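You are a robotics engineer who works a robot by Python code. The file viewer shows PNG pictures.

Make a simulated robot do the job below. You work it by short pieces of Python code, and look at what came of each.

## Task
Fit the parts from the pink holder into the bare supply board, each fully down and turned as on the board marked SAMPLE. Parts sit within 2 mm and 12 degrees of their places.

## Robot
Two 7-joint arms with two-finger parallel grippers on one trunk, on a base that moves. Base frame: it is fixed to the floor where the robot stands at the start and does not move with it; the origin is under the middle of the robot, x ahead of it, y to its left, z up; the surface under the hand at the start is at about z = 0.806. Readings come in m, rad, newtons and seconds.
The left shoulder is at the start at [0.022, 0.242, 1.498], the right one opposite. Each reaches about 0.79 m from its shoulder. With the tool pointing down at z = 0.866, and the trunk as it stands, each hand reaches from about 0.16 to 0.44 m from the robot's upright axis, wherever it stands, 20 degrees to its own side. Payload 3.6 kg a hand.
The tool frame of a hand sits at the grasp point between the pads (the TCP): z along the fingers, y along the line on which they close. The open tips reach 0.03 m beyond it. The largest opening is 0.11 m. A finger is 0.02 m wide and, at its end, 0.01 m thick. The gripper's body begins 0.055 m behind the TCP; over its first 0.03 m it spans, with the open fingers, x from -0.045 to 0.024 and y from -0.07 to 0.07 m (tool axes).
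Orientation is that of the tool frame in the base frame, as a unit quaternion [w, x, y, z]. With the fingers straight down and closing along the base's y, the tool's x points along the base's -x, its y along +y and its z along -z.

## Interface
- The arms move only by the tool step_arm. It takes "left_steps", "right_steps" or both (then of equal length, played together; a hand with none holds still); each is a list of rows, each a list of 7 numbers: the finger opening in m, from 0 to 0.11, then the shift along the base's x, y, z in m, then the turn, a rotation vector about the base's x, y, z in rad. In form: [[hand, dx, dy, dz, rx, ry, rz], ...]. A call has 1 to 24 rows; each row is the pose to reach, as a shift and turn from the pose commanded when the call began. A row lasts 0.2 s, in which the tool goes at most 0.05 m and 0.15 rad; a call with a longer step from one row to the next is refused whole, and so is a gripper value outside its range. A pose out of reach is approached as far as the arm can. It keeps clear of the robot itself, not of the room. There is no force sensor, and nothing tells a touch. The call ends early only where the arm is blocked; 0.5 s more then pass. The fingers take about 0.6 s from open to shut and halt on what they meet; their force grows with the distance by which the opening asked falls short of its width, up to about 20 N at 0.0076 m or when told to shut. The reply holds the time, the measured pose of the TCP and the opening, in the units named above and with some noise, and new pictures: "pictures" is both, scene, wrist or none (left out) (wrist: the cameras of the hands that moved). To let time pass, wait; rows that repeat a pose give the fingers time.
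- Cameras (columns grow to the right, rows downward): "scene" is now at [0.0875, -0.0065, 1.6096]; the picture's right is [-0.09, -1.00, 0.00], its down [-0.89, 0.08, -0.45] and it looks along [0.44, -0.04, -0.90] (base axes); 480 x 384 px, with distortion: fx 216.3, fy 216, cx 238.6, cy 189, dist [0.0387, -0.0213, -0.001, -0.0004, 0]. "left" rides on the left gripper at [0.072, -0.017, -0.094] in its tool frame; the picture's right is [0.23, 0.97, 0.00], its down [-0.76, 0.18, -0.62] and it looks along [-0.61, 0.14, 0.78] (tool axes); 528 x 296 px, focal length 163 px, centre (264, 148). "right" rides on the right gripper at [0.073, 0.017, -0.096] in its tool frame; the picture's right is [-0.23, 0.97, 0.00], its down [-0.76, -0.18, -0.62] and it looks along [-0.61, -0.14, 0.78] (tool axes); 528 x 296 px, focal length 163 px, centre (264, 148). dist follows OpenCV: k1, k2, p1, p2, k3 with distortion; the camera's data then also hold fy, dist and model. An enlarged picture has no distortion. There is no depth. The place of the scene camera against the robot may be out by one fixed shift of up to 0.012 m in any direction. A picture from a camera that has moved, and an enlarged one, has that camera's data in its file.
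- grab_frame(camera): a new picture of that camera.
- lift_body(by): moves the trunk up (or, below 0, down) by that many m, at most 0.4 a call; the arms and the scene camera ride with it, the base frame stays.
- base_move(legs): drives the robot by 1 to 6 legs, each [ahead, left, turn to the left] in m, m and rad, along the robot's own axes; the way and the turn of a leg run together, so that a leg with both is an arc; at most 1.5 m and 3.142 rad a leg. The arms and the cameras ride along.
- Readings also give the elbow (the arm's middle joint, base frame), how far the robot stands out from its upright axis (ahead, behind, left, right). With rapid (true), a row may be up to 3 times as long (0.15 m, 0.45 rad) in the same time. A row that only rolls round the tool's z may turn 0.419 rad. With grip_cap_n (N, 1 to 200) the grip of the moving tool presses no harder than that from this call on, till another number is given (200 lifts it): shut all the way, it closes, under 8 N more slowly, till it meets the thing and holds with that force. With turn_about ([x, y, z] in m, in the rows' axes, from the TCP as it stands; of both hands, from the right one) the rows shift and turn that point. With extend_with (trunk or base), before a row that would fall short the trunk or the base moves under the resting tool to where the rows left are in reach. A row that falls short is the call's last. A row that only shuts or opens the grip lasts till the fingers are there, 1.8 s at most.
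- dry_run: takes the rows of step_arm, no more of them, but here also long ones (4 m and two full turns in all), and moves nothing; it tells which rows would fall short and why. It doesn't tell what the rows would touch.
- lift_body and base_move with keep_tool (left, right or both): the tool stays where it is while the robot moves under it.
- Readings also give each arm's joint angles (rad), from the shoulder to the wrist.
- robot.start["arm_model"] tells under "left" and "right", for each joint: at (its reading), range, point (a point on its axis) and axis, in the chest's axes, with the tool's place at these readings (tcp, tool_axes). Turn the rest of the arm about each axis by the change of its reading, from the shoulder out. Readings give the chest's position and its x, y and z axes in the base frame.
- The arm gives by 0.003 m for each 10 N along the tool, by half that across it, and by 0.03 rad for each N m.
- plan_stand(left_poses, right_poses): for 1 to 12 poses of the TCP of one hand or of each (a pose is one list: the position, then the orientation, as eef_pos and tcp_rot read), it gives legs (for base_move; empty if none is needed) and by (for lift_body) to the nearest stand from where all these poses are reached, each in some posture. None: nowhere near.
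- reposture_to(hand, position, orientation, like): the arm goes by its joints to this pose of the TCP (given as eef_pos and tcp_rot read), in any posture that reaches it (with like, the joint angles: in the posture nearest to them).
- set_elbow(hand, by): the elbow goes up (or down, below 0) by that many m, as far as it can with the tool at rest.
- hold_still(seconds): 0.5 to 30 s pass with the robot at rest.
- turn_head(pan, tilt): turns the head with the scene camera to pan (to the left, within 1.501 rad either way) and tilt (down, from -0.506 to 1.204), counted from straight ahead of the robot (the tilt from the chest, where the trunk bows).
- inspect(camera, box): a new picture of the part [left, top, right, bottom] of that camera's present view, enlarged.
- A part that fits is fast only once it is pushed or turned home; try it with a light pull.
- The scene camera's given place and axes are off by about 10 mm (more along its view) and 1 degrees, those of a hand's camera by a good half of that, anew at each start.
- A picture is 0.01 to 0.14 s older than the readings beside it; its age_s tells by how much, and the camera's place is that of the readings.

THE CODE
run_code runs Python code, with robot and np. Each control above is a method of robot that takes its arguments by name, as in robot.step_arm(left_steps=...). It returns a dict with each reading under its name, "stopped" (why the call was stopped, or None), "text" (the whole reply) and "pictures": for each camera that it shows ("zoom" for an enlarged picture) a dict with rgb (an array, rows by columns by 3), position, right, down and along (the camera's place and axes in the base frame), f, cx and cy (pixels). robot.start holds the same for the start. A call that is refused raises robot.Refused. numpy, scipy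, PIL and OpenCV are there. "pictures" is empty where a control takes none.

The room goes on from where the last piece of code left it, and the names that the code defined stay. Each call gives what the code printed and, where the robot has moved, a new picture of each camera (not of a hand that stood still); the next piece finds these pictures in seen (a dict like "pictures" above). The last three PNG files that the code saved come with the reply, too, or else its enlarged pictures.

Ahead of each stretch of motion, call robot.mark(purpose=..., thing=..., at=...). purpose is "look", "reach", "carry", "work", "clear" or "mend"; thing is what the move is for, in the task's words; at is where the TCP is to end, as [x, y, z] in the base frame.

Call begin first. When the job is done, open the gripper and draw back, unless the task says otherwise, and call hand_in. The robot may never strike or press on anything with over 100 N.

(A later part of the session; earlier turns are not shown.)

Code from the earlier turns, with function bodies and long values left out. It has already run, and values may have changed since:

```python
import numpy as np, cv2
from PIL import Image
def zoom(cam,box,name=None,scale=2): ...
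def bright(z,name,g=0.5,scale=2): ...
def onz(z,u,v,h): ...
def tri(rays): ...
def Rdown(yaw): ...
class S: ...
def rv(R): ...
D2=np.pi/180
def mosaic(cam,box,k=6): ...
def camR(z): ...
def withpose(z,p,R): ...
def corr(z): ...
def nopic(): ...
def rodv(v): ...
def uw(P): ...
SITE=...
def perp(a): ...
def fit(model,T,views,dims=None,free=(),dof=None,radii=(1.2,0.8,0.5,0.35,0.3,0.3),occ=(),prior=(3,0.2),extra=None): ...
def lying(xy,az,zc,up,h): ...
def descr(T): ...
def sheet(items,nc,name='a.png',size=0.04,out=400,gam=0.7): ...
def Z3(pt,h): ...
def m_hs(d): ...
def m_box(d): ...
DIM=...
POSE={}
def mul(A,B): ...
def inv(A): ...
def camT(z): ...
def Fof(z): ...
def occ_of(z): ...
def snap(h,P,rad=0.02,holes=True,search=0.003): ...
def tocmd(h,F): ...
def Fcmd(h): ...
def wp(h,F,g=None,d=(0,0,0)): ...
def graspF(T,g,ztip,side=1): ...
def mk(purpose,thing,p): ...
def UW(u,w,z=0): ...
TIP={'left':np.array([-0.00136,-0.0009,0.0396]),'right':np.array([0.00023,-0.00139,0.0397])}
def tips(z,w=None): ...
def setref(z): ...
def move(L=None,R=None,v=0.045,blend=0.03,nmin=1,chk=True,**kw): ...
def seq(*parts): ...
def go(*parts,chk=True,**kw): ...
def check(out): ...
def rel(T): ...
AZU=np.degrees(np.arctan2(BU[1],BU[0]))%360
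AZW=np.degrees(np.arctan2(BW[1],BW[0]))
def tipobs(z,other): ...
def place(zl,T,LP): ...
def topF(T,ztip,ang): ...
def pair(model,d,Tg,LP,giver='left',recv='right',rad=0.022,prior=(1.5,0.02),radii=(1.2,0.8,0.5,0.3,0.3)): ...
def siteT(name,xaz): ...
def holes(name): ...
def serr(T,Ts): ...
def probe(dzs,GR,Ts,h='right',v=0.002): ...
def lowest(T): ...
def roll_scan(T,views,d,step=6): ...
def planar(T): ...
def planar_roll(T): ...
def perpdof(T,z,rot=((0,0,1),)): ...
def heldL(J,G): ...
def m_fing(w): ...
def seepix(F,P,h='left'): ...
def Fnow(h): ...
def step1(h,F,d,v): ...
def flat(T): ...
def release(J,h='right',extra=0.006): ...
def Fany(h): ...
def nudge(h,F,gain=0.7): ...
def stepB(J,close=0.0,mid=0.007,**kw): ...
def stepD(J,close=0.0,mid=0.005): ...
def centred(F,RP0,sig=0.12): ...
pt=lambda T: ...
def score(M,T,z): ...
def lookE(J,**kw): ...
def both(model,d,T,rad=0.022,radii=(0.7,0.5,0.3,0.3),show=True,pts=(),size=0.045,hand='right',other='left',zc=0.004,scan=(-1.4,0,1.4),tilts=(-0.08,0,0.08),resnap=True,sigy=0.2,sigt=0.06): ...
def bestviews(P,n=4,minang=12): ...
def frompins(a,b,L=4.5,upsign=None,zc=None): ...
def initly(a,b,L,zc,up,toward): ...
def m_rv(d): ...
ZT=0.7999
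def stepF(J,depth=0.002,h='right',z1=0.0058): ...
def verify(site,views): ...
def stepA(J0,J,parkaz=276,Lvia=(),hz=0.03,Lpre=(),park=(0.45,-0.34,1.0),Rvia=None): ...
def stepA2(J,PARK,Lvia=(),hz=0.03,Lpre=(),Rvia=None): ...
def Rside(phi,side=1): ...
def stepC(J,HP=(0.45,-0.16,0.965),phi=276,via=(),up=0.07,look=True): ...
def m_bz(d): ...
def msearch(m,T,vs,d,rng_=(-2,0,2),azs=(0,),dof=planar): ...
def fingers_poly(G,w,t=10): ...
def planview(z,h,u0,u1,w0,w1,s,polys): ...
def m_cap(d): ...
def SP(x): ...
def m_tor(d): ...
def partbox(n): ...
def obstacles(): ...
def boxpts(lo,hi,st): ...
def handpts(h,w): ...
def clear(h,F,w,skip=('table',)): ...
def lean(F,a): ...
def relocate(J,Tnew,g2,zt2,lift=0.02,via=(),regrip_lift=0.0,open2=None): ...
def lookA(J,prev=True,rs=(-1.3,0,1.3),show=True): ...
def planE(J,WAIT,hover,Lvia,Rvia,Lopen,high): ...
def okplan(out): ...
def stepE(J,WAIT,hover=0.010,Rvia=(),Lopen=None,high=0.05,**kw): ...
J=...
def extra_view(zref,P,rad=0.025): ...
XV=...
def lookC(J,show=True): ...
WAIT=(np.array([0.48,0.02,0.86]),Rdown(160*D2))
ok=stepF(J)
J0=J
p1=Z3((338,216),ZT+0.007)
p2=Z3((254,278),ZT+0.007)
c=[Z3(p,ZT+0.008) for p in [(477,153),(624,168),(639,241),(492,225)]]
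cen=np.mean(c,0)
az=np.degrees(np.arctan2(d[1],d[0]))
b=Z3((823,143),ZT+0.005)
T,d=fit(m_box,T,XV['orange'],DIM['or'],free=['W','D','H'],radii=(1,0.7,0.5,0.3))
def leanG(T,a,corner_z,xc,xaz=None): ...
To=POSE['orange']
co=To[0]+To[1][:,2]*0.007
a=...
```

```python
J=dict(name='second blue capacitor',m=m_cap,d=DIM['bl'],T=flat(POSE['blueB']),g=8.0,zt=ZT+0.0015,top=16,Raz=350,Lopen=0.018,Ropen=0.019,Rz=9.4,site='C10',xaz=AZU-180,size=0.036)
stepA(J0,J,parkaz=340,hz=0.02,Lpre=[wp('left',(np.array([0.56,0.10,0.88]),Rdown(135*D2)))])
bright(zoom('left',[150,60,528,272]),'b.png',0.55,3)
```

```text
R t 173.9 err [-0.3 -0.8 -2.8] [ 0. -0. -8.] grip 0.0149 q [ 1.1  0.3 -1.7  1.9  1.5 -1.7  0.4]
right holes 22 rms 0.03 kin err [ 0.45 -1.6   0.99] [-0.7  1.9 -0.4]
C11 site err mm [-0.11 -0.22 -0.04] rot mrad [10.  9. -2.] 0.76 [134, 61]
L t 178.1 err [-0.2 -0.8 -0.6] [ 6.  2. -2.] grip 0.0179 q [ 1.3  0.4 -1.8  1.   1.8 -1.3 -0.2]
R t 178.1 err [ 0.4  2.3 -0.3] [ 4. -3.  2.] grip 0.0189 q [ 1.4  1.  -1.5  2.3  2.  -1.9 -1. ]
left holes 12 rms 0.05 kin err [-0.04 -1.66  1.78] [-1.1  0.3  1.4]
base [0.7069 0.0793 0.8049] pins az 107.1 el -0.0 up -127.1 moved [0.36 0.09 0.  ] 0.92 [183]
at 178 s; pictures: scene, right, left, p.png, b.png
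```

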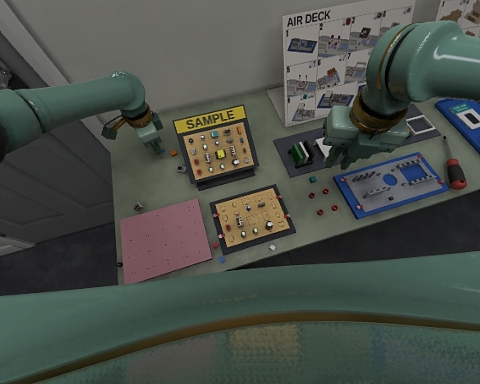

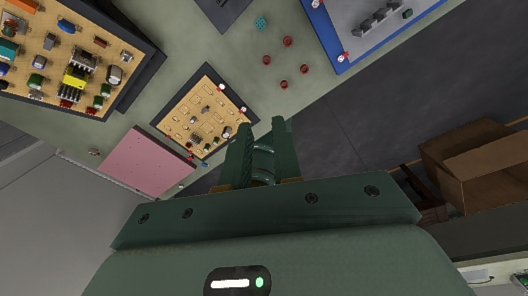

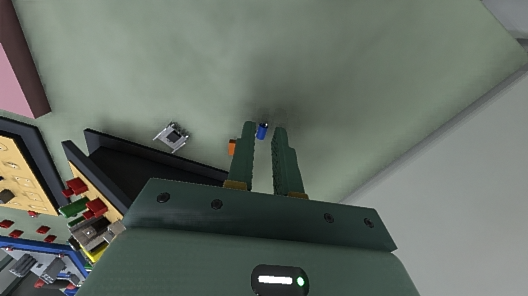

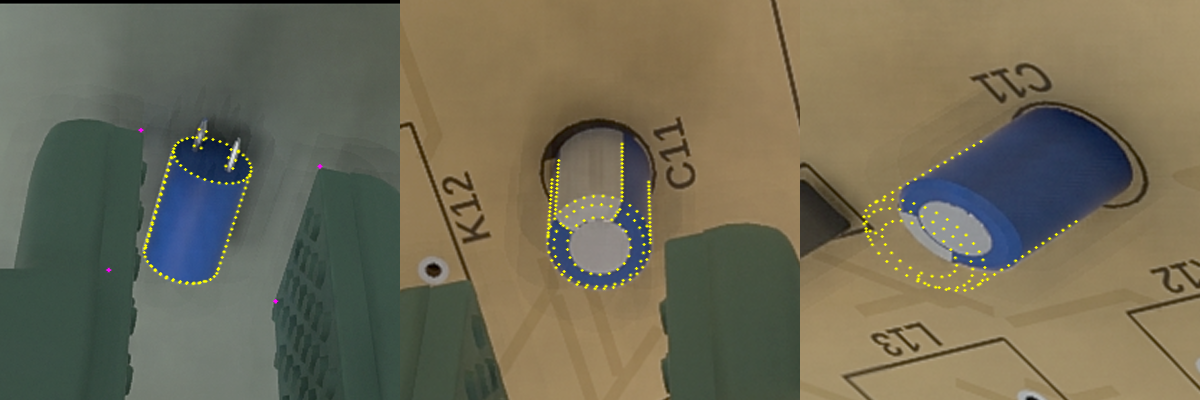

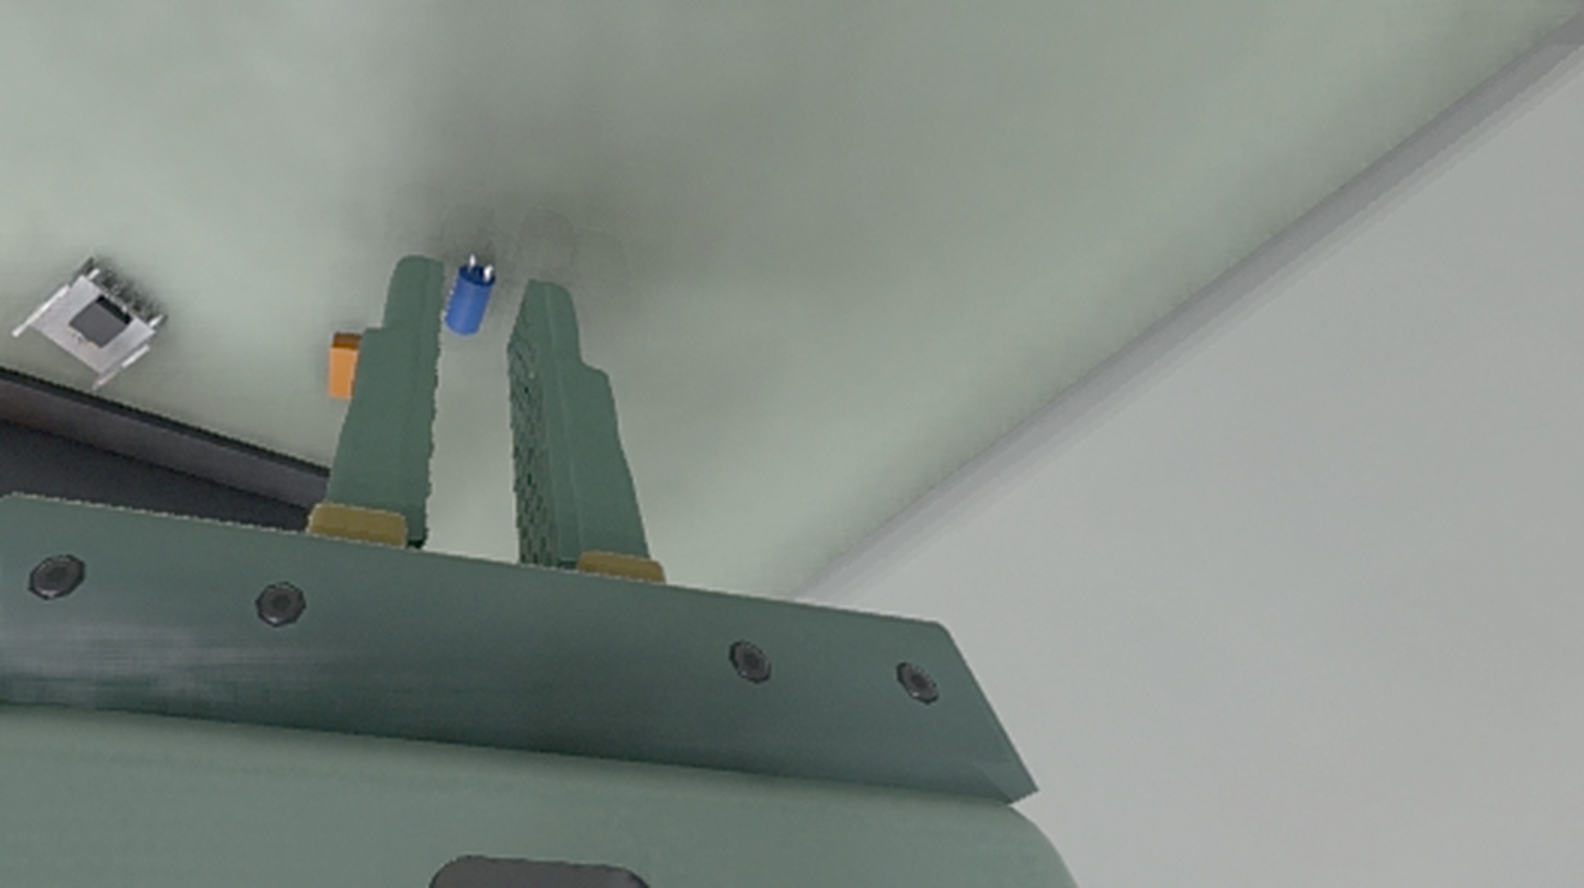

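```python
lib=r'''
def pathclear(out):
    res={}
    for h,tr in out.items():
        for i in range(len(tr[0])):
            F=(tr[0][i]+tr[1][i]@TIP[h],tr[1][i]);c=clear(h,F,max(tr[2][i],0.01),('table','board','holder','fixture'))
            for k,v in c.items():
                if (h,k) not in res or v[0][0]<res[h,k][0]: res[h,k]=(v[0][0],v[0][1],i)
    return res
def guard(out):
    pc=pathclear(out);bad={k:v for k,v in pc.items() if v[0]<(6 if k[1]!='fingers' else 0.8) and not(k[1]=='fingers' and v[1] in S.ignore)}
    if bad: print('CLEARANCE',bad);raise RuntimeError('clearance')
S.ignore=set()
def check(out):
    k,d=okplan(out)
    if not k: print(d);raise RuntimeError('dry run')
    guard(out)
_rel=release
def release(J,h='right',extra=0.006):
    S.ignore={J['site']};return _rel(J,h,extra)
'''
open('lib32.py','w').write(lib);exec(lib)
stepB(J,mid=0.011)
assert 0.008<S.r['left_grip_width']<0.011
R1=rodv(0.35*rv(Rside(276*D2)@Fcmd('left')[1].T))@Fcmd('left')[1]
stepC(J,up=0.05,via=[wp('left',(np.array([0.55,0.06,0.92]),R1))])
```

```text
mid [-0.3   0.71 10.36]
L t 180.2 err [ 0.4 -0.7 -0.4] [-7. -2. -4.] grip 0.0089 q [ 1.2  0.4 -1.7  0.9  1.8 -1.3 -0.3]
F-G [ 1.71  0.75 -0.37]
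base [0.7086 0.0805 0.8049] pins az 106.7 el -0.0 up -124.2 0.99 [57]
LP [-1.19  0.06 -3.87]
R az 350.0
L t 183.9 err [2.2 0.1 1.4] [ 5. -4. -1.] grip 0.0089 q [ 0.2  0.6 -0.9  1.9  2.3 -0.5 -1.6]
R t 183.9 err [-1.2 -1.   1. ] [ 0. -2.  1.] grip 0.0189 q [ 1.4  0.4 -1.6  2.1  2.  -2.  -0.7]
right holes 43 rms 0.06 kin err [ 0.28 -0.18  0.29] [-0.5 -2.  -1. ]
in L: moved [-0.02 -0.04 -0.05] [ 3. -4. -1.] 0.91 [71]
in R+S: moved [-1.38 -0.87  1.3 ] 0.78 [180, 157] tilt [-6. -9.] holes 51 [(219, -0.8), (219, -0.7), (177, -2.2), (158, 0.6), (151, 1.5)]
at 184 s; pictures: scene, right, left, a.png
```

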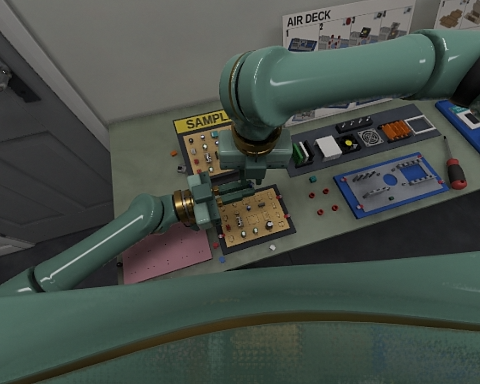

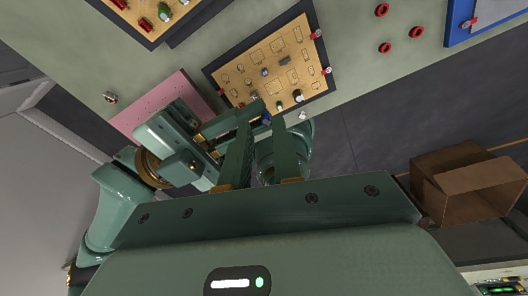

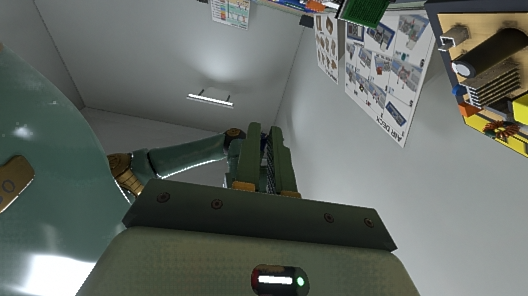

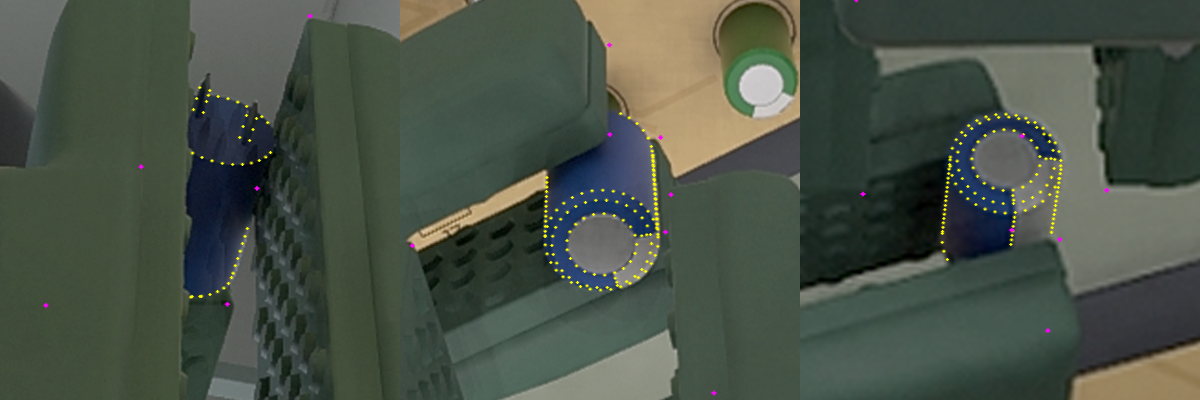

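```python
snap.__defaults__=(0.02,True,0.0055)
s=open('lib18.py').read().replace('search=0.004','search=0.0055');exec(s);open('lib18.py','w').write(s)
WAIT=(np.array([0.50,0.07,0.865]),Rdown(160*D2));print(seepix(WAIT,UW(*SITE['C10'],10)))
J['Rz']=9.9
stepD(J,mid=0.006)
assert 0.008<S.r['right_grip_width']<0.011
T=stepE(J,WAIT,Lopen=0.026,tilts=(0,),sigt=0.012)
```

```text
(array([ 96., 114.]), 0.277)
  mid [ 0.09 -0.32  5.61]
R t 185.8 err [-1.3 -0.6  0.4] [ 6. -3. -1.] grip 0.0087 q [ 1.4  0.4 -1.6  2.1  1.9 -2.  -0.7]
right holes 44 rms 0.06 kin err [-0.66  0.02  0.45] [-1.6 -0.4 -2.5]
F-G [-0.76 -0.09  0.51]
RP [ 0.82  0.28 10.55] 0.69 [94]
via -15 0 R final az 226.98318245116778 [(20.1, 'fixture'), (24.9, 'C11')]
L t 191.5 err [-0.7 -0.8  1. ] [-2.  7.  1.] grip 0.0255 q [ 0.8  0.8 -1.2  2.   1.5 -1.9  1.5]
R t 191.5 err [ 2.1 -0.1 -0. ] [-3.  1.  6.] grip 0.0089 q [ 1.2  0.2 -1.8  1.7  1.6 -1.6  1.1]
right holes 57 rms 0.08 kin err [-0.04 -3.11  1.21] [0.5 1.7 0.3]
left holes 40 rms 0.07 kin err [ 0.31 -1.8   0.31] [ 0.4 -0.2 -0.6]
fit 0.55 0.72 [117, 24] moved [ 0.09 -0.07  0.07] [ 2. -5.  6.] best [(83, -0.0, -5), (82, -0.2, -4), (78, 1.3, 0)]
site err mm [-0.11 -1.05  9.63] rot mrad [-6. -0. 13.] RP [ 0.82  0.16 10.47]
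at 191 s; pictures: scene, right, left, a.png
```

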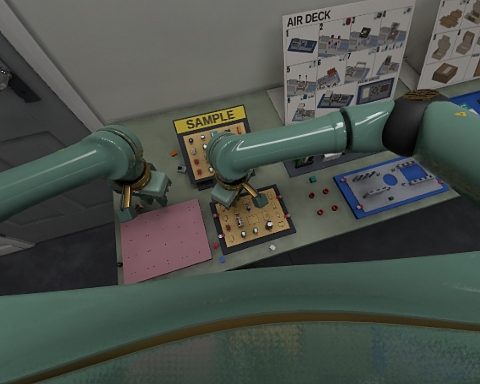

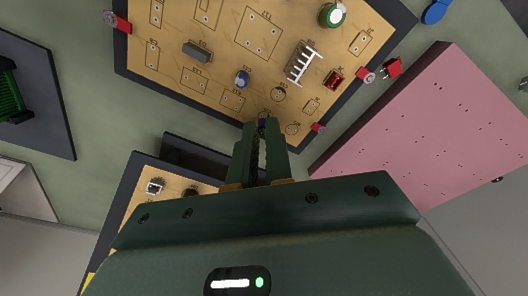

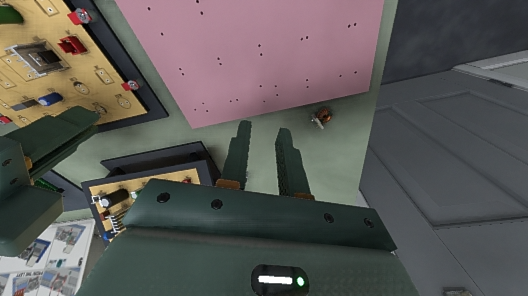

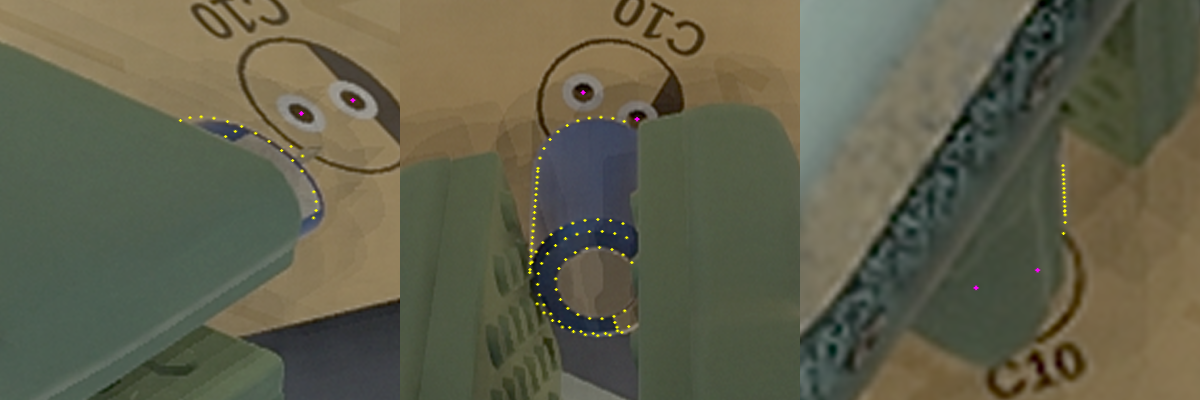

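```python
def finescan(J,T,rng_=np.arange(-1.6,1.7,0.2)):
    zl,zr=S.zl,S.zr;d=T[0]-zr['position'];d/=np.linalg.norm(d);M=J['m'](J['d'])
    sc=[score(M,(T[0]+d*s*1e-3,T[1]),zl) for s in rng_];print(np.round(sc,1));s=rng_[int(np.argmax(sc))];print('best',s)
    T=(T[0]+d*s*1e-3,T[1]);S.RP=mul(inv(Fof(zr)),T);print(serr(T,J['Ts']),(S.RP[0]*1e3).round(2))
    sheet([dict(z=z,M=M,T=T,cen=T[0]) for z in (zl,zr)],2,size=0.022,out=400,gam=0.55);return T
T=finescan(J,T)
```

```text
[ 3.6  2.2  4.4  3.8  4.4  6.2  8.  12.6 12.9 14.6 14.2  9.9  9.5 13.4
 12.2 11.3  9.8]
best 0.1999999999999995
site err mm [-0.07 -1.14  9.45] rot mrad [-6. -0. 13.] [ 0.72  0.14 10.65]
at 191 s; pictures: a.png
```

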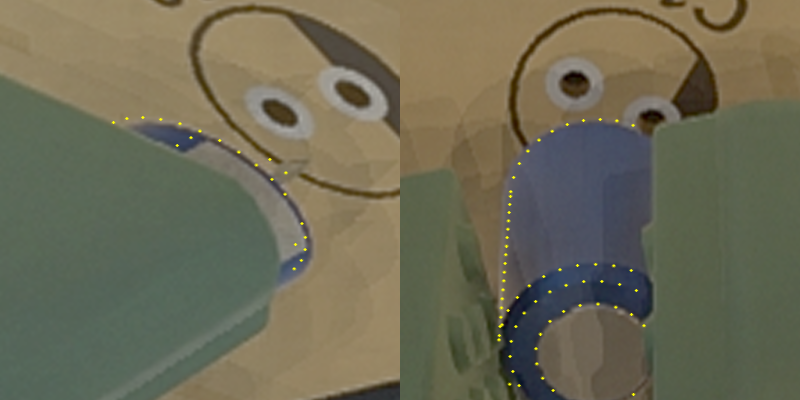

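```python
T=finescan(J,T,np.array([0.3]))
ok=stepF(J);assert ok
J0=J
lib=r'''
def relA(J0):
    parts,F=release(J0,extra=J0.get('extra',0.006));go(*parts)
    S.vprev=[snap(c,J0['Ts'][0]+[0,0,0.008],0.018) for c in ('right','left')];setref(S.vprev[0])
    for v in S.vprev: v['occ']=[occ_of(u) for u in S.vprev]
    S.Tprev,S.vprev=verify(J0['site'],S.vprev);S.Jprev=J0
def anchor(z,items):
    "camera place from things whose poses are known; items: (model,dims,T)"
    rs=[];vs=[]
    for m,d,T in items:
        v=extra_view(z,T[0]+T[1][:,2]*0.008,0.024);dd=T[0]-v['position'];e1,e2=perp(dd/np.linalg.norm(dd));c=[]
        for a in (-2.4,-1.2,0,1.2,2.4):
            for b in (-2.4,-1.2,0,1.2,2.4):
                Ta=(T[0]+(a*e1+b*e2)*1e-3,T[1]);Ta,_=fit(m,Ta,[v],d,dof=perpdof(Ta,v,()),radii=(0.9,0.5,0.3));c.append((score(m(d),Ta,v),Ta))
        Ta=max(c,key=lambda x:x[0])[1];k=T[1][:,2]*0.008;r=Ta[0]+k-v['position'];rs.append((T[0]+k,r/np.linalg.norm(r)));vs.append(v)
    X,e=tri(rs);print('anchor shift',((X-z['position'])*1e3).round(2),np.round(np.array(e)*1e3,2))
    out=[]
    for v in vs:
        v=withpose(v,X,camR(v));v['occ']=[occ_of(v)];out.append(v)
    return out
'''
open('lib33.py','w').write(lib);exec(lib)
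relA(J0)
To=POSE['orange'];co=To[0]+To[1][:,2]*0.007
J=dict(name='orange capacitor C9',m=m_box,d=DIM['or'],T=To,g=7.0,zt=ZT+0.001,top=14,Rang=-90,Lopen=0.026,Ropen=0.028,Rz=8.8,site='C9',xaz=AZW,size=0.04)
G=leanG(co,33,ZT+0.0012,1.2,113.7);J['G']=G
PARK=(np.array([0.45,-0.34,1.0]),Rdown(276*D2));F=Fcmd('right')
mk('reach',J['name'],wp('left',G,None,(0,0,0.02))[0])
go(dict(R=[wp('right',F,None,(0,-0.04,0.06)),wp('right',PARK,J['Ropen'])],L=[wp('left',lean((np.array([0.64,0.11,0.87]),Rdown(125*D2)),20)),wp('left',G,0.028,(-0.006,0.014,0.04)),wp('left',G,0.028,(0,0,0.018))]))
z=snap('left',co,0.02)
vs=anchor(z,[(m_box,DIM['or'],To),(m_hs,DIM['hs'],POSE['hsA'])]);setref(vs[0])
sheet([dict(z=vs[0],M=m_box(DIM['or']),T=To,pts=tips(vs[0])),dict(z=vs[1],M=m_hs(DIM['hs']),T=POSE['hsA'])]+[dict(z=v,M=m_cap(DIM['bl']),T=S.Tprev,size=0.035) for v in S.vprev],4,size=0.05,out=350)
bright(zoom('left',[100,40,528,280]),'b.png',0.5,2)
```

```text
[12.1]
best 0.3
site err mm [-0.   -1.27  9.19] rot mrad [-6. -0. 13.] [ 0.58  0.1  10.91]
    site err mm [ 0.35 -0.29  5.73] rot mrad [ 3. -2. -7.]
    site err mm [ 0.62 -0.11  1.79] rot mrad [-5.  0.  3.]
    site err mm [-0.18 -0.14 -0.05] rot mrad [-5. -1.  2.]
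lag [0.1  0.07 1.95]
R t 194.8 err [ 1.  -0.7 -2.8] [ 2. -4.  0.] grip 0.0144 q [ 1.2  0.2 -1.8  1.7  1.6 -1.6  1.2]
right holes 58 rms 0.08 kin err [-0.3  -1.78  1.  ] [-0.7  0.3 -1.5]
left holes 41 rms 0.08 kin err [ 0.38 -1.8   0.29] [ 0.4 -0.1 -0.5]
C10 site err mm [-0.2 -0.3  0. ] rot mrad [ 0. -5. -6.] 0.82 [142, 179]
L t 197.6 err [ 0.3  1.9 -0.7] [-6. -4.  2.] grip 0.0282 q [ 0.8  0.6 -0.9  1.3  1.6 -1.1 -0.4]
R t 197.6 err [-0.5  0.9 -0.1] [-4.  5.  0.] grip 0.0266 q [ 1.5  1.  -1.6  2.3  2.  -1.8  0.1]
anchor shift [-0.7  -0.89 -0.12] [0.1 0.1]
at 198 s; pictures: scene, right, left, a.png, b.png
```

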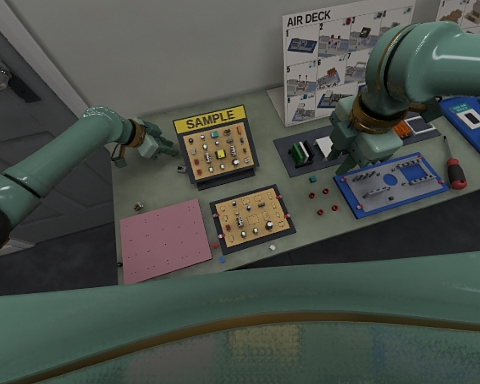

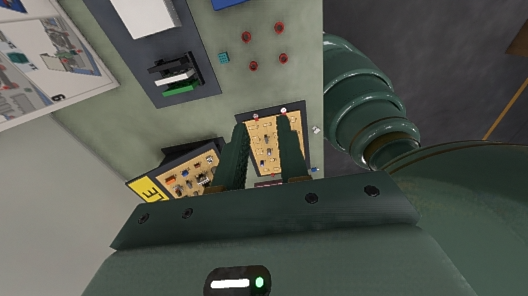

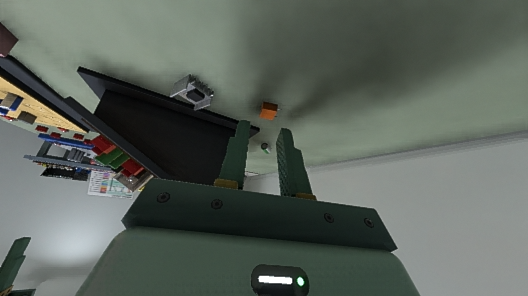

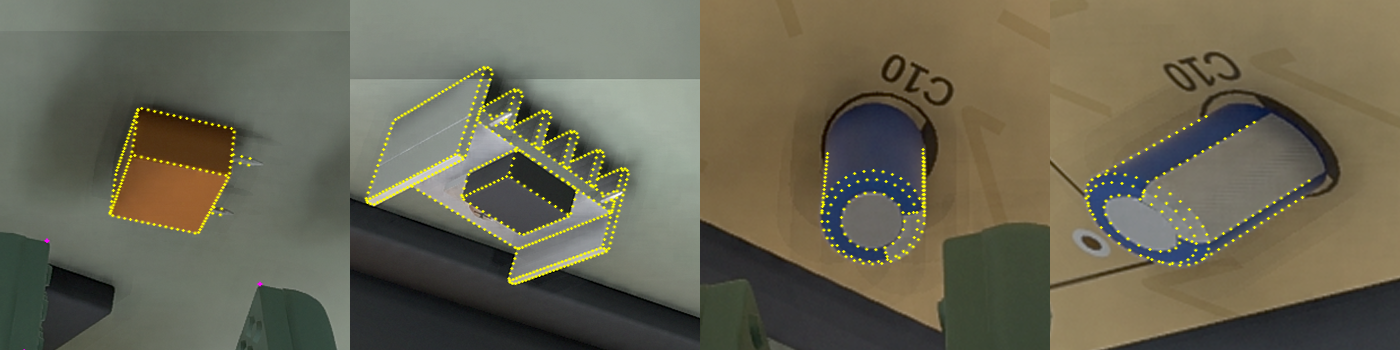

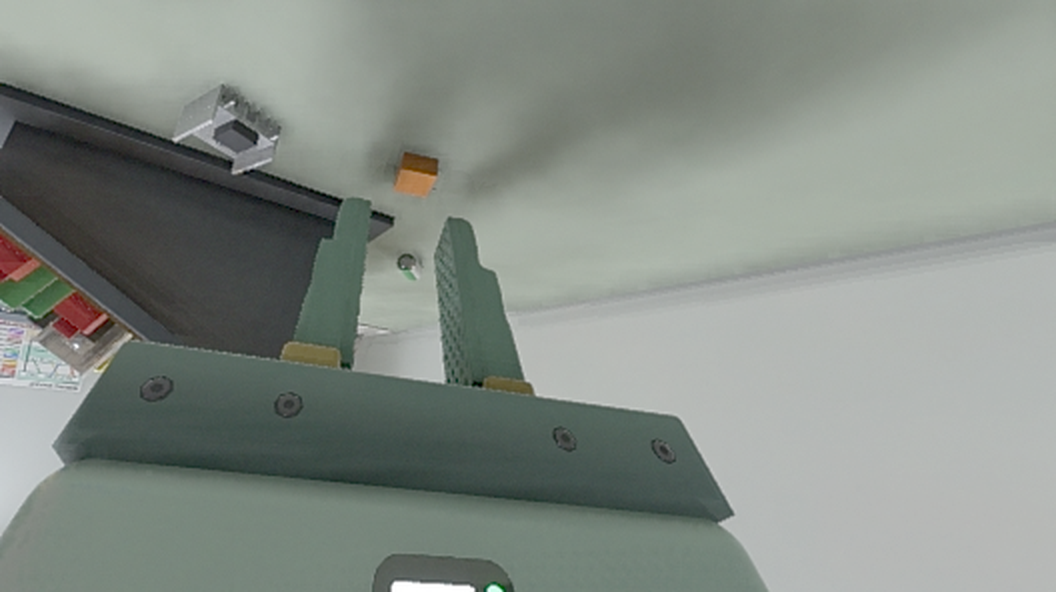

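```python
zz=withpose(corr(mosaic('left',[225,115,345,185])),*camT(vs[0]))
Image.fromarray((255*(zz['rgb']/255.)**0.6).astype(np.uint8)).resize((zz['rgb'].shape[1]*2,zz['rgb'].shape[0]*2),Image.LANCZOS).save('a.png')
XV['grC']=[zz]
```

```text
at 198 s; pictures: a.png
```

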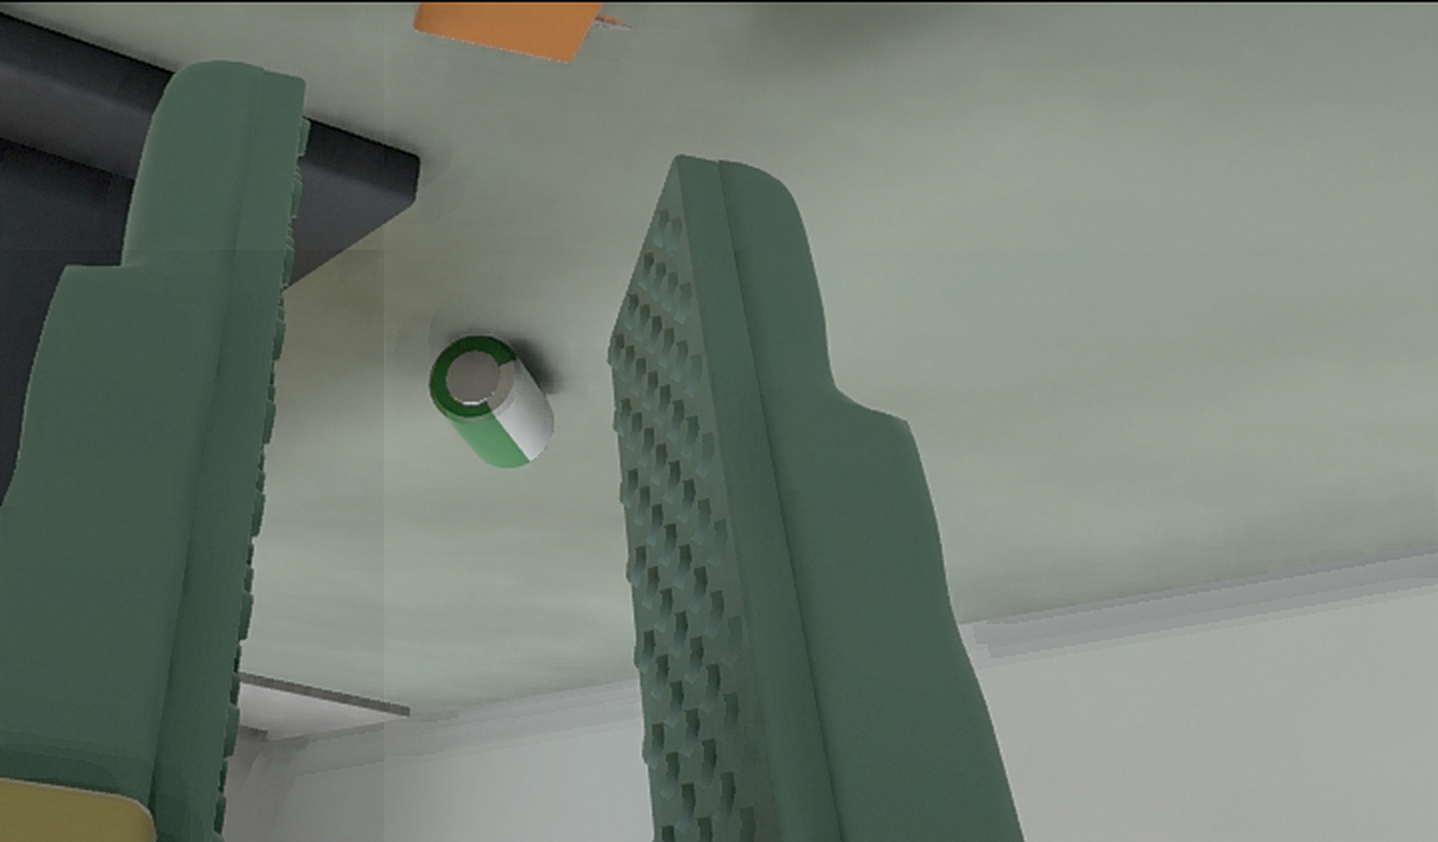

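```python
a=onz(zz,473/2,376/2,ZT+0.00625);b=onz(zz,510/2,425/2,ZT+0.00625);print(a,b,uw(a),np.linalg.norm(a-b))
d=b-a;az=np.degrees(np.arctan2(d[1],d[0]));T=lying(a[:2]+d[:2]/np.linalg.norm(d)*0.01,az,ZT+0.00625,0,20)
T=msearch(m_cap,T,[zz],DIM['gr'],(-1.5,0,1.5),(-8,0,8));T=roll_scan(T,[zz],DIM['gr']);T,_=fit(m_cap,T,[zz],DIM['gr'],dof=planar_roll(T),radii=(0.6,0.4,0.3));print(descr(T),S.fit['inl'],uw(T[0]),uw(T[0]+T[1][:,2]*0.02));POSE['grC']=T
print('stand rear corner',uw(onz(zz,419/2,157/2,ZT)),uw(onz(zz,414/2,203/2,ZT+0.006)),uw(onz(zz,290/2,287/2,ZT+0.006)))
print('wall',uw(onz(zz,980/2,622/2,ZT)),uw(onz(zz,1439/2,552/2,ZT)),onz(zz,980/2,622/2,ZT))
sheet([dict(z=zz,M=m_cap(DIM['gr']),T=T,cen=T[0]+T[1][:,2]*0.01)],1,size=0.04,out=350)
```

```text
[ 0.74974633 -0.04985855  0.80615   ] [ 0.76523027 -0.06292836  0.80615   ] [ -9.16647069 369.44216203] 0.020262579616226947
base [ 0.7654 -0.063   0.8062] pins az -39.9 el 0.0 up -75.8 0.89 [  5.63096399 383.53882105] [ -8.81417915 369.70632891]
stand rear corner [-51.67317516 338.81714845] [-53.284759  338.3108239] [-20.0625798  338.57791485]
wall [ 59.65276745 518.3152905 ] [-37.24926358 520.64769519] [ 0.90534416 -0.10171038  0.7999    ]
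at 198 s; pictures: a.png
```

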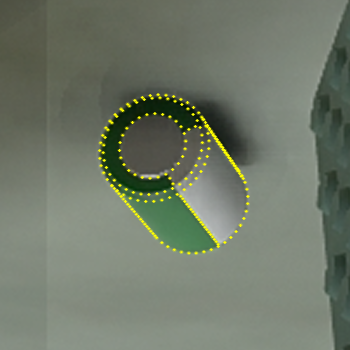

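```python
G=J['G'];mk('reach',J['name'],tocmd('left',G)[0])
Gp=(G[0]+G[1][:,1]*0.0015,G[1])
step1('left',Gp,(0,0,0.009),0.008)
z=snap('left',co,0.02,False);vs=anchor(z,[(m_box,DIM['or'],To),(m_hs,DIM['hs'],POSE['hsA'])]);F=Fof(vs[0]);print('mid',((F[0]-Gp[0])*1e3).round(2),'pins on y side',(G[1].T@-To[1][:,2]).round(2));nudge('left',F)
XV['grC'].append(withpose(corr(mosaic('left',[225,115,345,185])),*camT(vs[0])))
go(dict(L=[wp('left',G)],v=0.005),('grip',{'left':0.0},1))
z=snap('left',co,0.02,False);vs=anchor(z,[(m_box,DIM['or'],To),(m_hs,DIM['hs'],POSE['hsA'])]);F=Fof(vs[0]);print('F-G',((F[0]-G[0])*1e3).round(2))
sheet([dict(z=vs[0],M=m_box(DIM['or']),T=To,pts=tips(vs[0]))],1,size=0.05,out=400)
```

```text
anchor shift [-0.21 -0.81 -0.04] [0.18 0.18]
mid [0.29 0.12 9.35] pins on y side [-0.  1.  0.]
L t 199.6 err [ 1.1 -1.  -2.1] [5. 7. 4.] grip 0.013 q [ 0.8  0.6 -0.9  1.2  1.6 -1.1 -0.5]
anchor shift [0.08 1.4  2.32] [0.03 0.03]
F-G [-1.11  2.42  0.5 ]
at 200 s; pictures: scene, left, a.png
```

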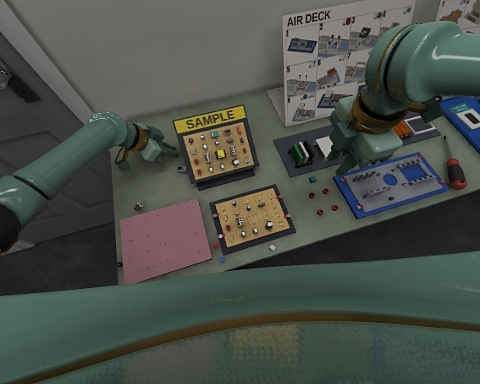

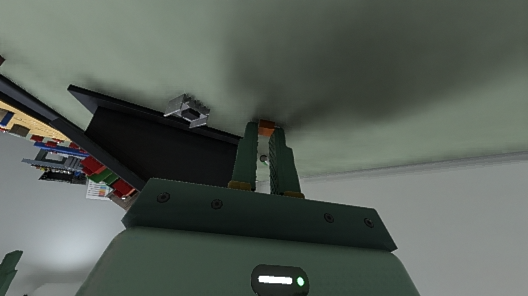

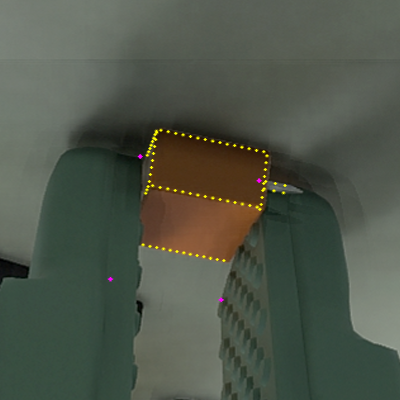

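```python
sh=np.array([-0.035,0.078,0]);F0=Fcmd('left');Tn=(To[0]+sh,To[1]);mk('carry',J['name']+' into the open',wp('left',F0,None,sh)[0])
J['T']=Tn;G=graspF(Tn,J['g'],J['zt'])
go(dict(L=[wp('left',F0,None,(0,0,0.012)),wp('left',F0,None,sh+[0,0,0.012]),wp('left',F0,None,sh+[0,0,0.004])],v=0.025,blend=0.006),dict(L=[wp('left',F0,None,sh+[0,0,-0.0002])],v=0.003),('grip',{'left':0.028},1))
mk('reach',J['name']+' by its pin end',tocmd('left',G)[0])
go(dict(L=[wp('left',F0,None,sh+[0,0,0.018])],v=0.02),dict(L=[wp('left',G,0.026,(0,0,0.02))]))
lookA(J,False,rs=(-2.6,-1.3,0,1.3,2.6))
```

```text
L t 201.5 err [-0.5  0.9  1.4] [-2.  1. -0.] grip 0.0279 q [ 0.6  0.8 -0.9  1.3  1.7 -1.  -0.6]
L t 205.3 err [ 0.9  0.2 -1.7] [ 1. -6. -6.] grip 0.027 q [ 0.9  0.6 -1.1  1.2  1.5 -1.7 -1.6]
base [0.6646 0.1156 0.8041] pins az 25.1 el 0.0 up 89.8 moved [-0.81 -0.62  0.  ] 0.73 [202]
at 205 s; pictures: scene, left, p.png
```

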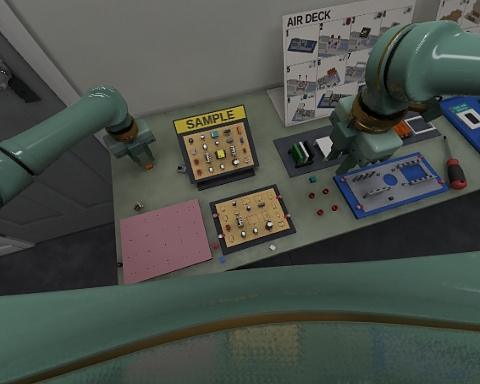

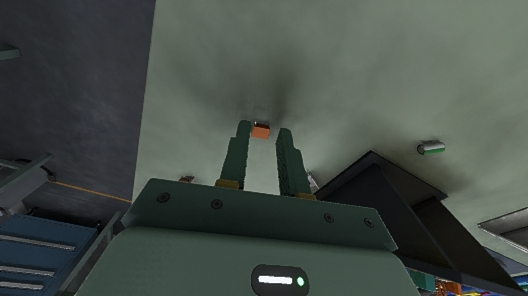

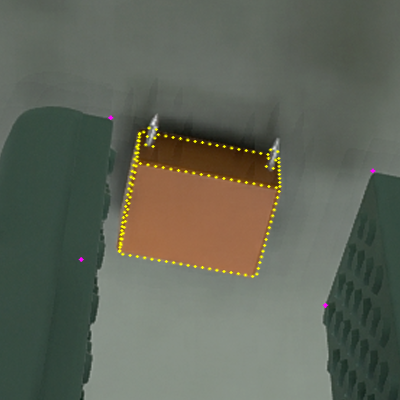

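```python
zs=snap('scene',J['T'][0],0.025);zs['occ']=[J['zA']['occ'][0]]
Ts_=msearch(m_box,J['T'],[zs],J['d'],(-1.3,0,1.3));print('scene',descr(Ts_))
Tg,_=fit(m_cap,POSE['grC'],XV['grC'],DIM['gr'],dof=planar_roll(POSE['grC']),radii=(0.6,0.4,0.3));print(descr(Tg),S.fit['inl'])
vs=anchor(J['zA'],[(m_box,J['d'],Ts_),(m_cap,DIM['gr'],Tg)]);XV['grC'].append(vs[1])
zb=withpose(corr(mosaic('left',[290,90,528,296],4)),*camT(vs[0]));Image.fromarray((255*(zb['rgb']/255.)**0.5).astype(np.uint8)).save('b.png')
sheet([dict(z=zs,M=m_box(J['d']),T=Ts_),dict(z=vs[0],M=m_box(J['d']),T=Ts_),dict(z=vs[1],M=m_cap(DIM['gr']),T=Tg)],3,size=0.04,out=300)
```

```text
scene base [0.6645 0.1166 0.8041] pins az 24.0 el 0.0 up 89.8
base [ 0.7653 -0.0628  0.8062] pins az -39.9 el 0.0 up -76.0 0.76
anchor shift [-0.3   1.04 -0.03] [0.08 0.08]
at 205 s; pictures: b.png, a.png
```

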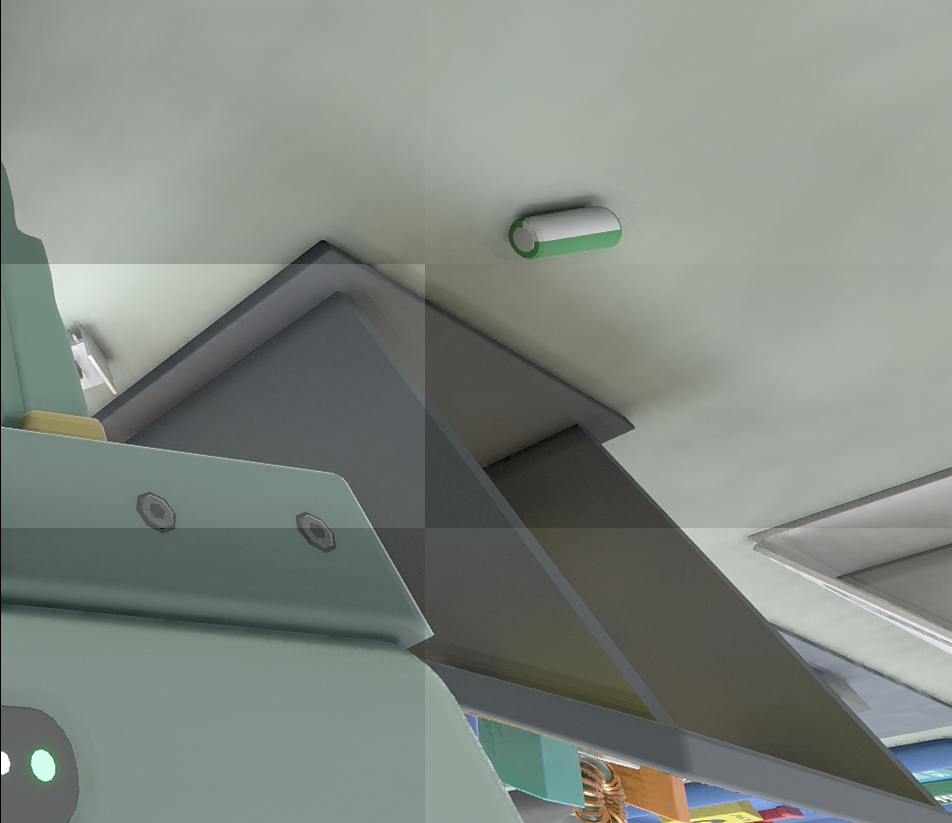

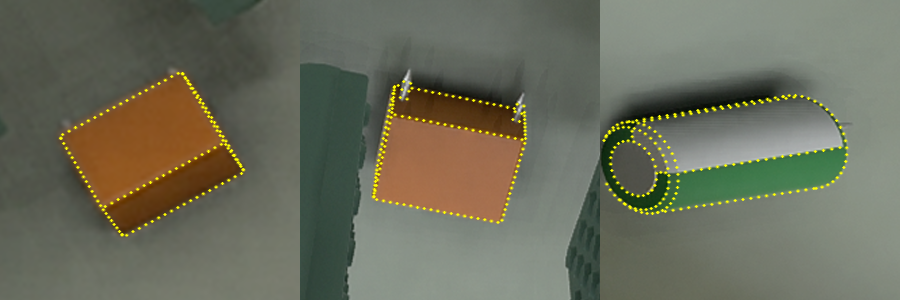

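```python
POSE['grC']=Tg;J['T']=Ts_;setref(vs[0]);J['zt']=ZT+0.0012
G=graspF(J['T'],J['g'],J['zt']);mk('reach',J['name'],tocmd('left',G)[0])
step1('left',G,(0,0,0.009),0.012)
z=snap('left',J['T'][0],0.02,False);vs=anchor(z,[(m_box,J['d'],Ts_),(m_cap,DIM['gr'],Tg)]);F=Fof(vs[0]);print('mid',((F[0]-G[0])*1e3).round(2));nudge('left',F);off=vs[0]['position']-z['position']
go(dict(L=[wp('left',G)],v=0.005),('grip',{'left':0.0},1))
lib=r'''
def heldL(J,G,off=None):
    T=J['T'];z=snap('left',T[0]+T[1][:,2]*0.006,0.018,off is None)
    if off is not None: z=withpose(z,z['position']+off,camR(z));z['occ']=[occ_of(z)]
    setref(z);F=Fof(z);print('F-G',((F[0]-G[0])*1e3).round(2))
    y=F[1][:,1];T=(T[0]-y*((T[0]-F[0])@y),T[1]);c=[]
    for s in (-1.2,0,1.2):
        Ta=(T[0]+T[1][:,2]*s*1e-3,T[1]);Ta,_=fit(J['m'],Ta,[z],J['d'],dof=planar_roll(Ta) if J['m'] is m_cap else planar(Ta),radii=(0.8,0.5,0.3,0.3));c.append((score(J['m'](J['d']),Ta,z),Ta,S.fit))
    _,T,f=max(c,key=lambda x:x[0]);print(descr(T),f['inl'],f['n'])
    J['LP']=mul(inv(F),T);J['zB']=z;J['TB']=T;print('LP',(J['LP'][0]*1e3).round(2));return z
def midR(fr,R1): return rodv(fr*rv(R1@Fcmd('left')[1].T))@Fcmd('left')[1]
'''
open('lib34.py','w').write(lib);exec(lib)
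heldL(J,G,off)
assert 0.0155<S.r['left_grip_width']<0.019
stepC(J,up=0.05,via=[wp('left',(np.array([0.54,0.06,0.92]),midR(0.4,Rside(276*D2))))])
```

```text
anchor shift [ 0.24 -0.02 -1.32] [0.16 0.16]
mid [-0.21 -0.01  9.89]
L t 207.2 err [-0.9  1.3 -0.5] [-2.  1.  7.] grip 0.0172 q [ 0.9  0.6 -1.1  1.2  1.5 -1.6 -1.6]
F-G [ 0.93  0.66 -1.11]
base [0.6658 0.1175 0.8041] pins az 24.4 el 0.0 up 89.8 0.53 [123]
LP [-2.18 -0.07 -4.14]
R az 275.993848765749
L t 211.4 err [-0.9 -0.  -1.1] [ 0. -7. -1.] grip 0.0172 q [ 0.1  0.5 -0.8  1.9  2.2 -0.6 -1.5]
R t 211.4 err [1.4 0.6 0. ] [-0. -0.  0.] grip 0.0266 q [ 1.5  0.4 -1.7  2.1  2.  -1.8  0.6]
right holes 29 rms 0.04 kin err [ 0.15 -0.78  0.29] [ 0.9 -0.   0.8]
in L: moved [ 0.04 -0.01 -0.03] [ 6. -3.  0.] 0.91 [121]
in R+S: moved [ 0.52 -2.35  2.41] 0.87 [187, 0] tilt [-11. -10.] holes 47 [(143, -3.2), (141, -3.6), (137, -2.5), (129, -2.0), (114, -1.1)]
at 211 s; pictures: scene, right, left, a.png
```

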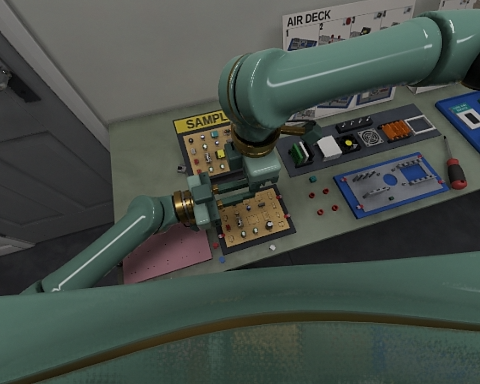

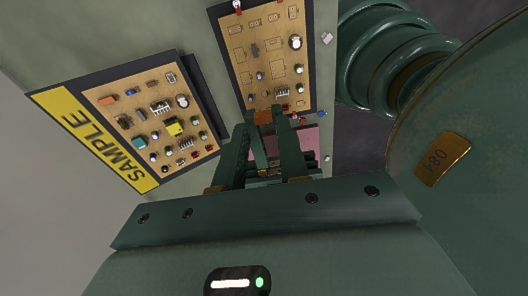

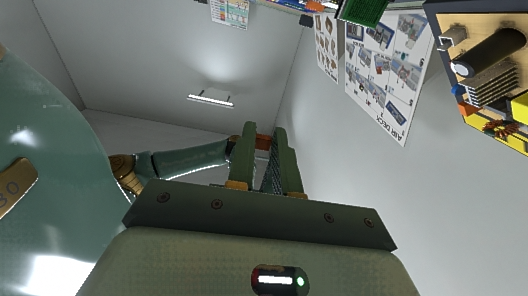

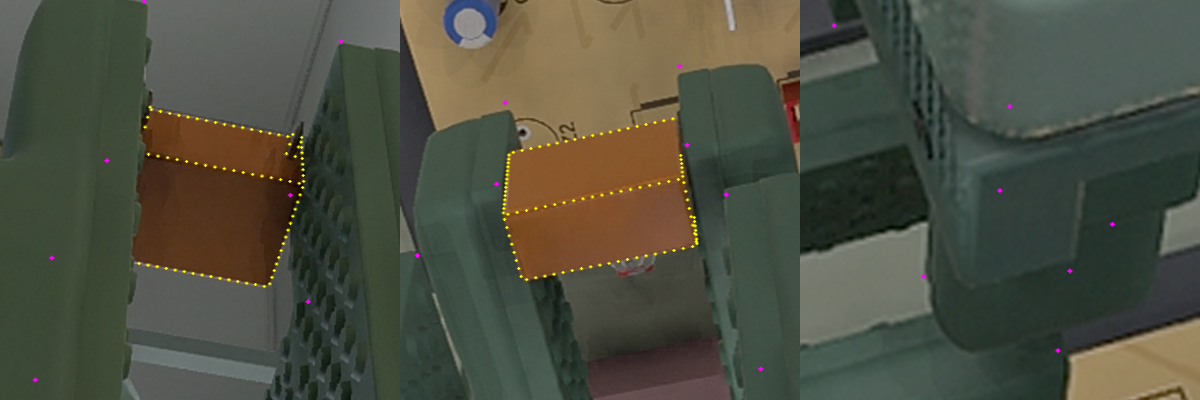

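```python
DIM['or'].update(W=17.9,D=7.55,H=13.75);J['d']=DIM['or']
J['LP']=(J['LP'][0]+np.array([-0.55,0.1,0.83])*0.0012,J['LP'][1])
lookC(J)
```

```text
right holes 29 rms 0.04 kin err [ 0.14 -0.78  0.29] [ 1.  -0.1  0.8]
in L: moved [ 0.05 -0.03 -0.06] [10. -4.  0.] 0.9 [97]
in R+S: moved [ 0.44 -0.13 -0.48] 0.87 [188, 0] tilt [-14. -20.] holes 48 [(148, 0.4), (147, 0.8), (146, 0.0), (141, -0.4), (134, -0.9)]
at 211 s; pictures: a.png
```

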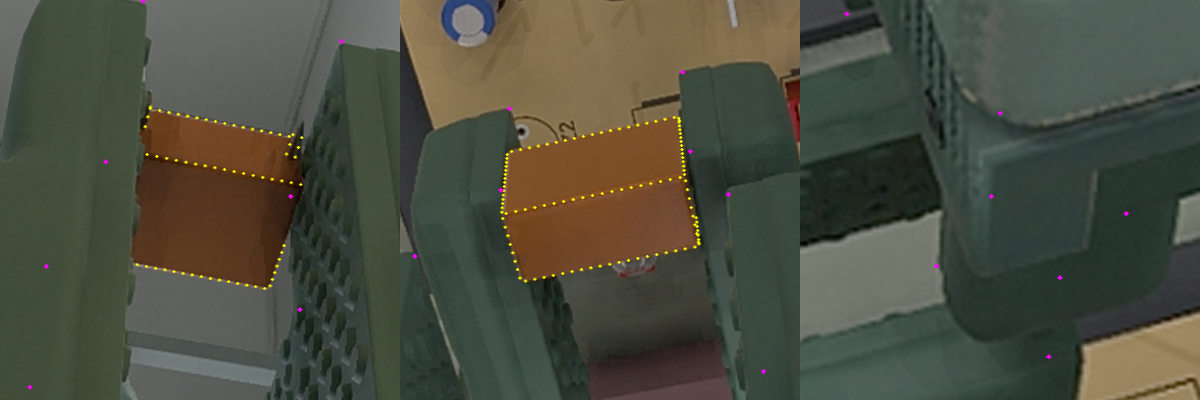

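```python
def untilt(J,k=0.6): J['TC']=(J['TC'][0],rodv(k*np.cross(J['TC'][1][:,2],[0,0,1]))@J['TC'][1])
def pick_xaz(J,want):
    def az(x): R=mul(siteT(J['site'],x),inv(S.RP))[1];return np.degrees(np.arctan2(R[1,0],R[0,0]))
    J['xaz']=min((J['xaz'],J['xaz']+180),key=lambda x:abs((az(x)-want+180)%360-180))
untilt(J);J['Rz']=8.6
WAIT=(np.array([0.51,0.02,0.865]),Rdown(160*D2));print(seepix(WAIT,UW(*SITE['C9'],10)))
stepD(J,mid=0.006)
assert 0.0155<S.r['right_grip_width']<0.019
pick_xaz(J,276)
T=stepE(J,WAIT,Lopen=0.032,tilts=(-0.05,0,0.05))
```

```text
(array([ 51., 117.]), 0.321)
  mid [0.62 0.16 5.73]
R t 213.4 err [ 0.1 -2.4 -0.1] [ 8. -2.  0.] grip 0.0167 q [ 1.5  0.4 -1.7  2.1  1.9 -1.8  0.5]
right holes 32 rms 0.05 kin err [ 0.91 -1.48 -0.08] [-0.9  2.1  0.2]
F-G [ 0.25 -0.23 -0.49]
RP [-0.05  0.14  8.21] 0.86 [89]
via 0 0 R final az 276.5607586542045 [(7.1, 'clip'), (12.8, 'screw')]
L t 218.8 err [0.9 0.8 1. ] [-4.  1.  4.] grip 0.0322 q [ 0.7  0.6 -1.   2.   1.6 -2.2  1.6]
R t 218.8 err [-0.8  0.2  0.5] [-2.  1. -2.] grip 0.0168 q [ 1.1  0.5 -1.7  1.8  1.5 -1.6  0.1]
right holes 18 rms 0.05 kin err [ 0.33 -0.65  1.11] [-1.4  1.  -0.3]
left holes 45 rms 0.09 kin err [ 0.12 -1.79  1.05] [ 0.3  0.1 -1.6]
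fit 0.48 0.79 [91, 119] moved [ 0.1   0.53 -0.76] [14.  1.  2.] best [(142, 0.9, -14), (142, 0.9, -14), (141, 0.9, -14), (141, 0.9, -14), (141, 0.9, -14)]
site err mm [-0.56  0.29  9.36] rot mrad [13. -2.  1.] RP [-0.57 -0.02  8.98]
at 219 s; pictures: scene, right, left, a.png
```

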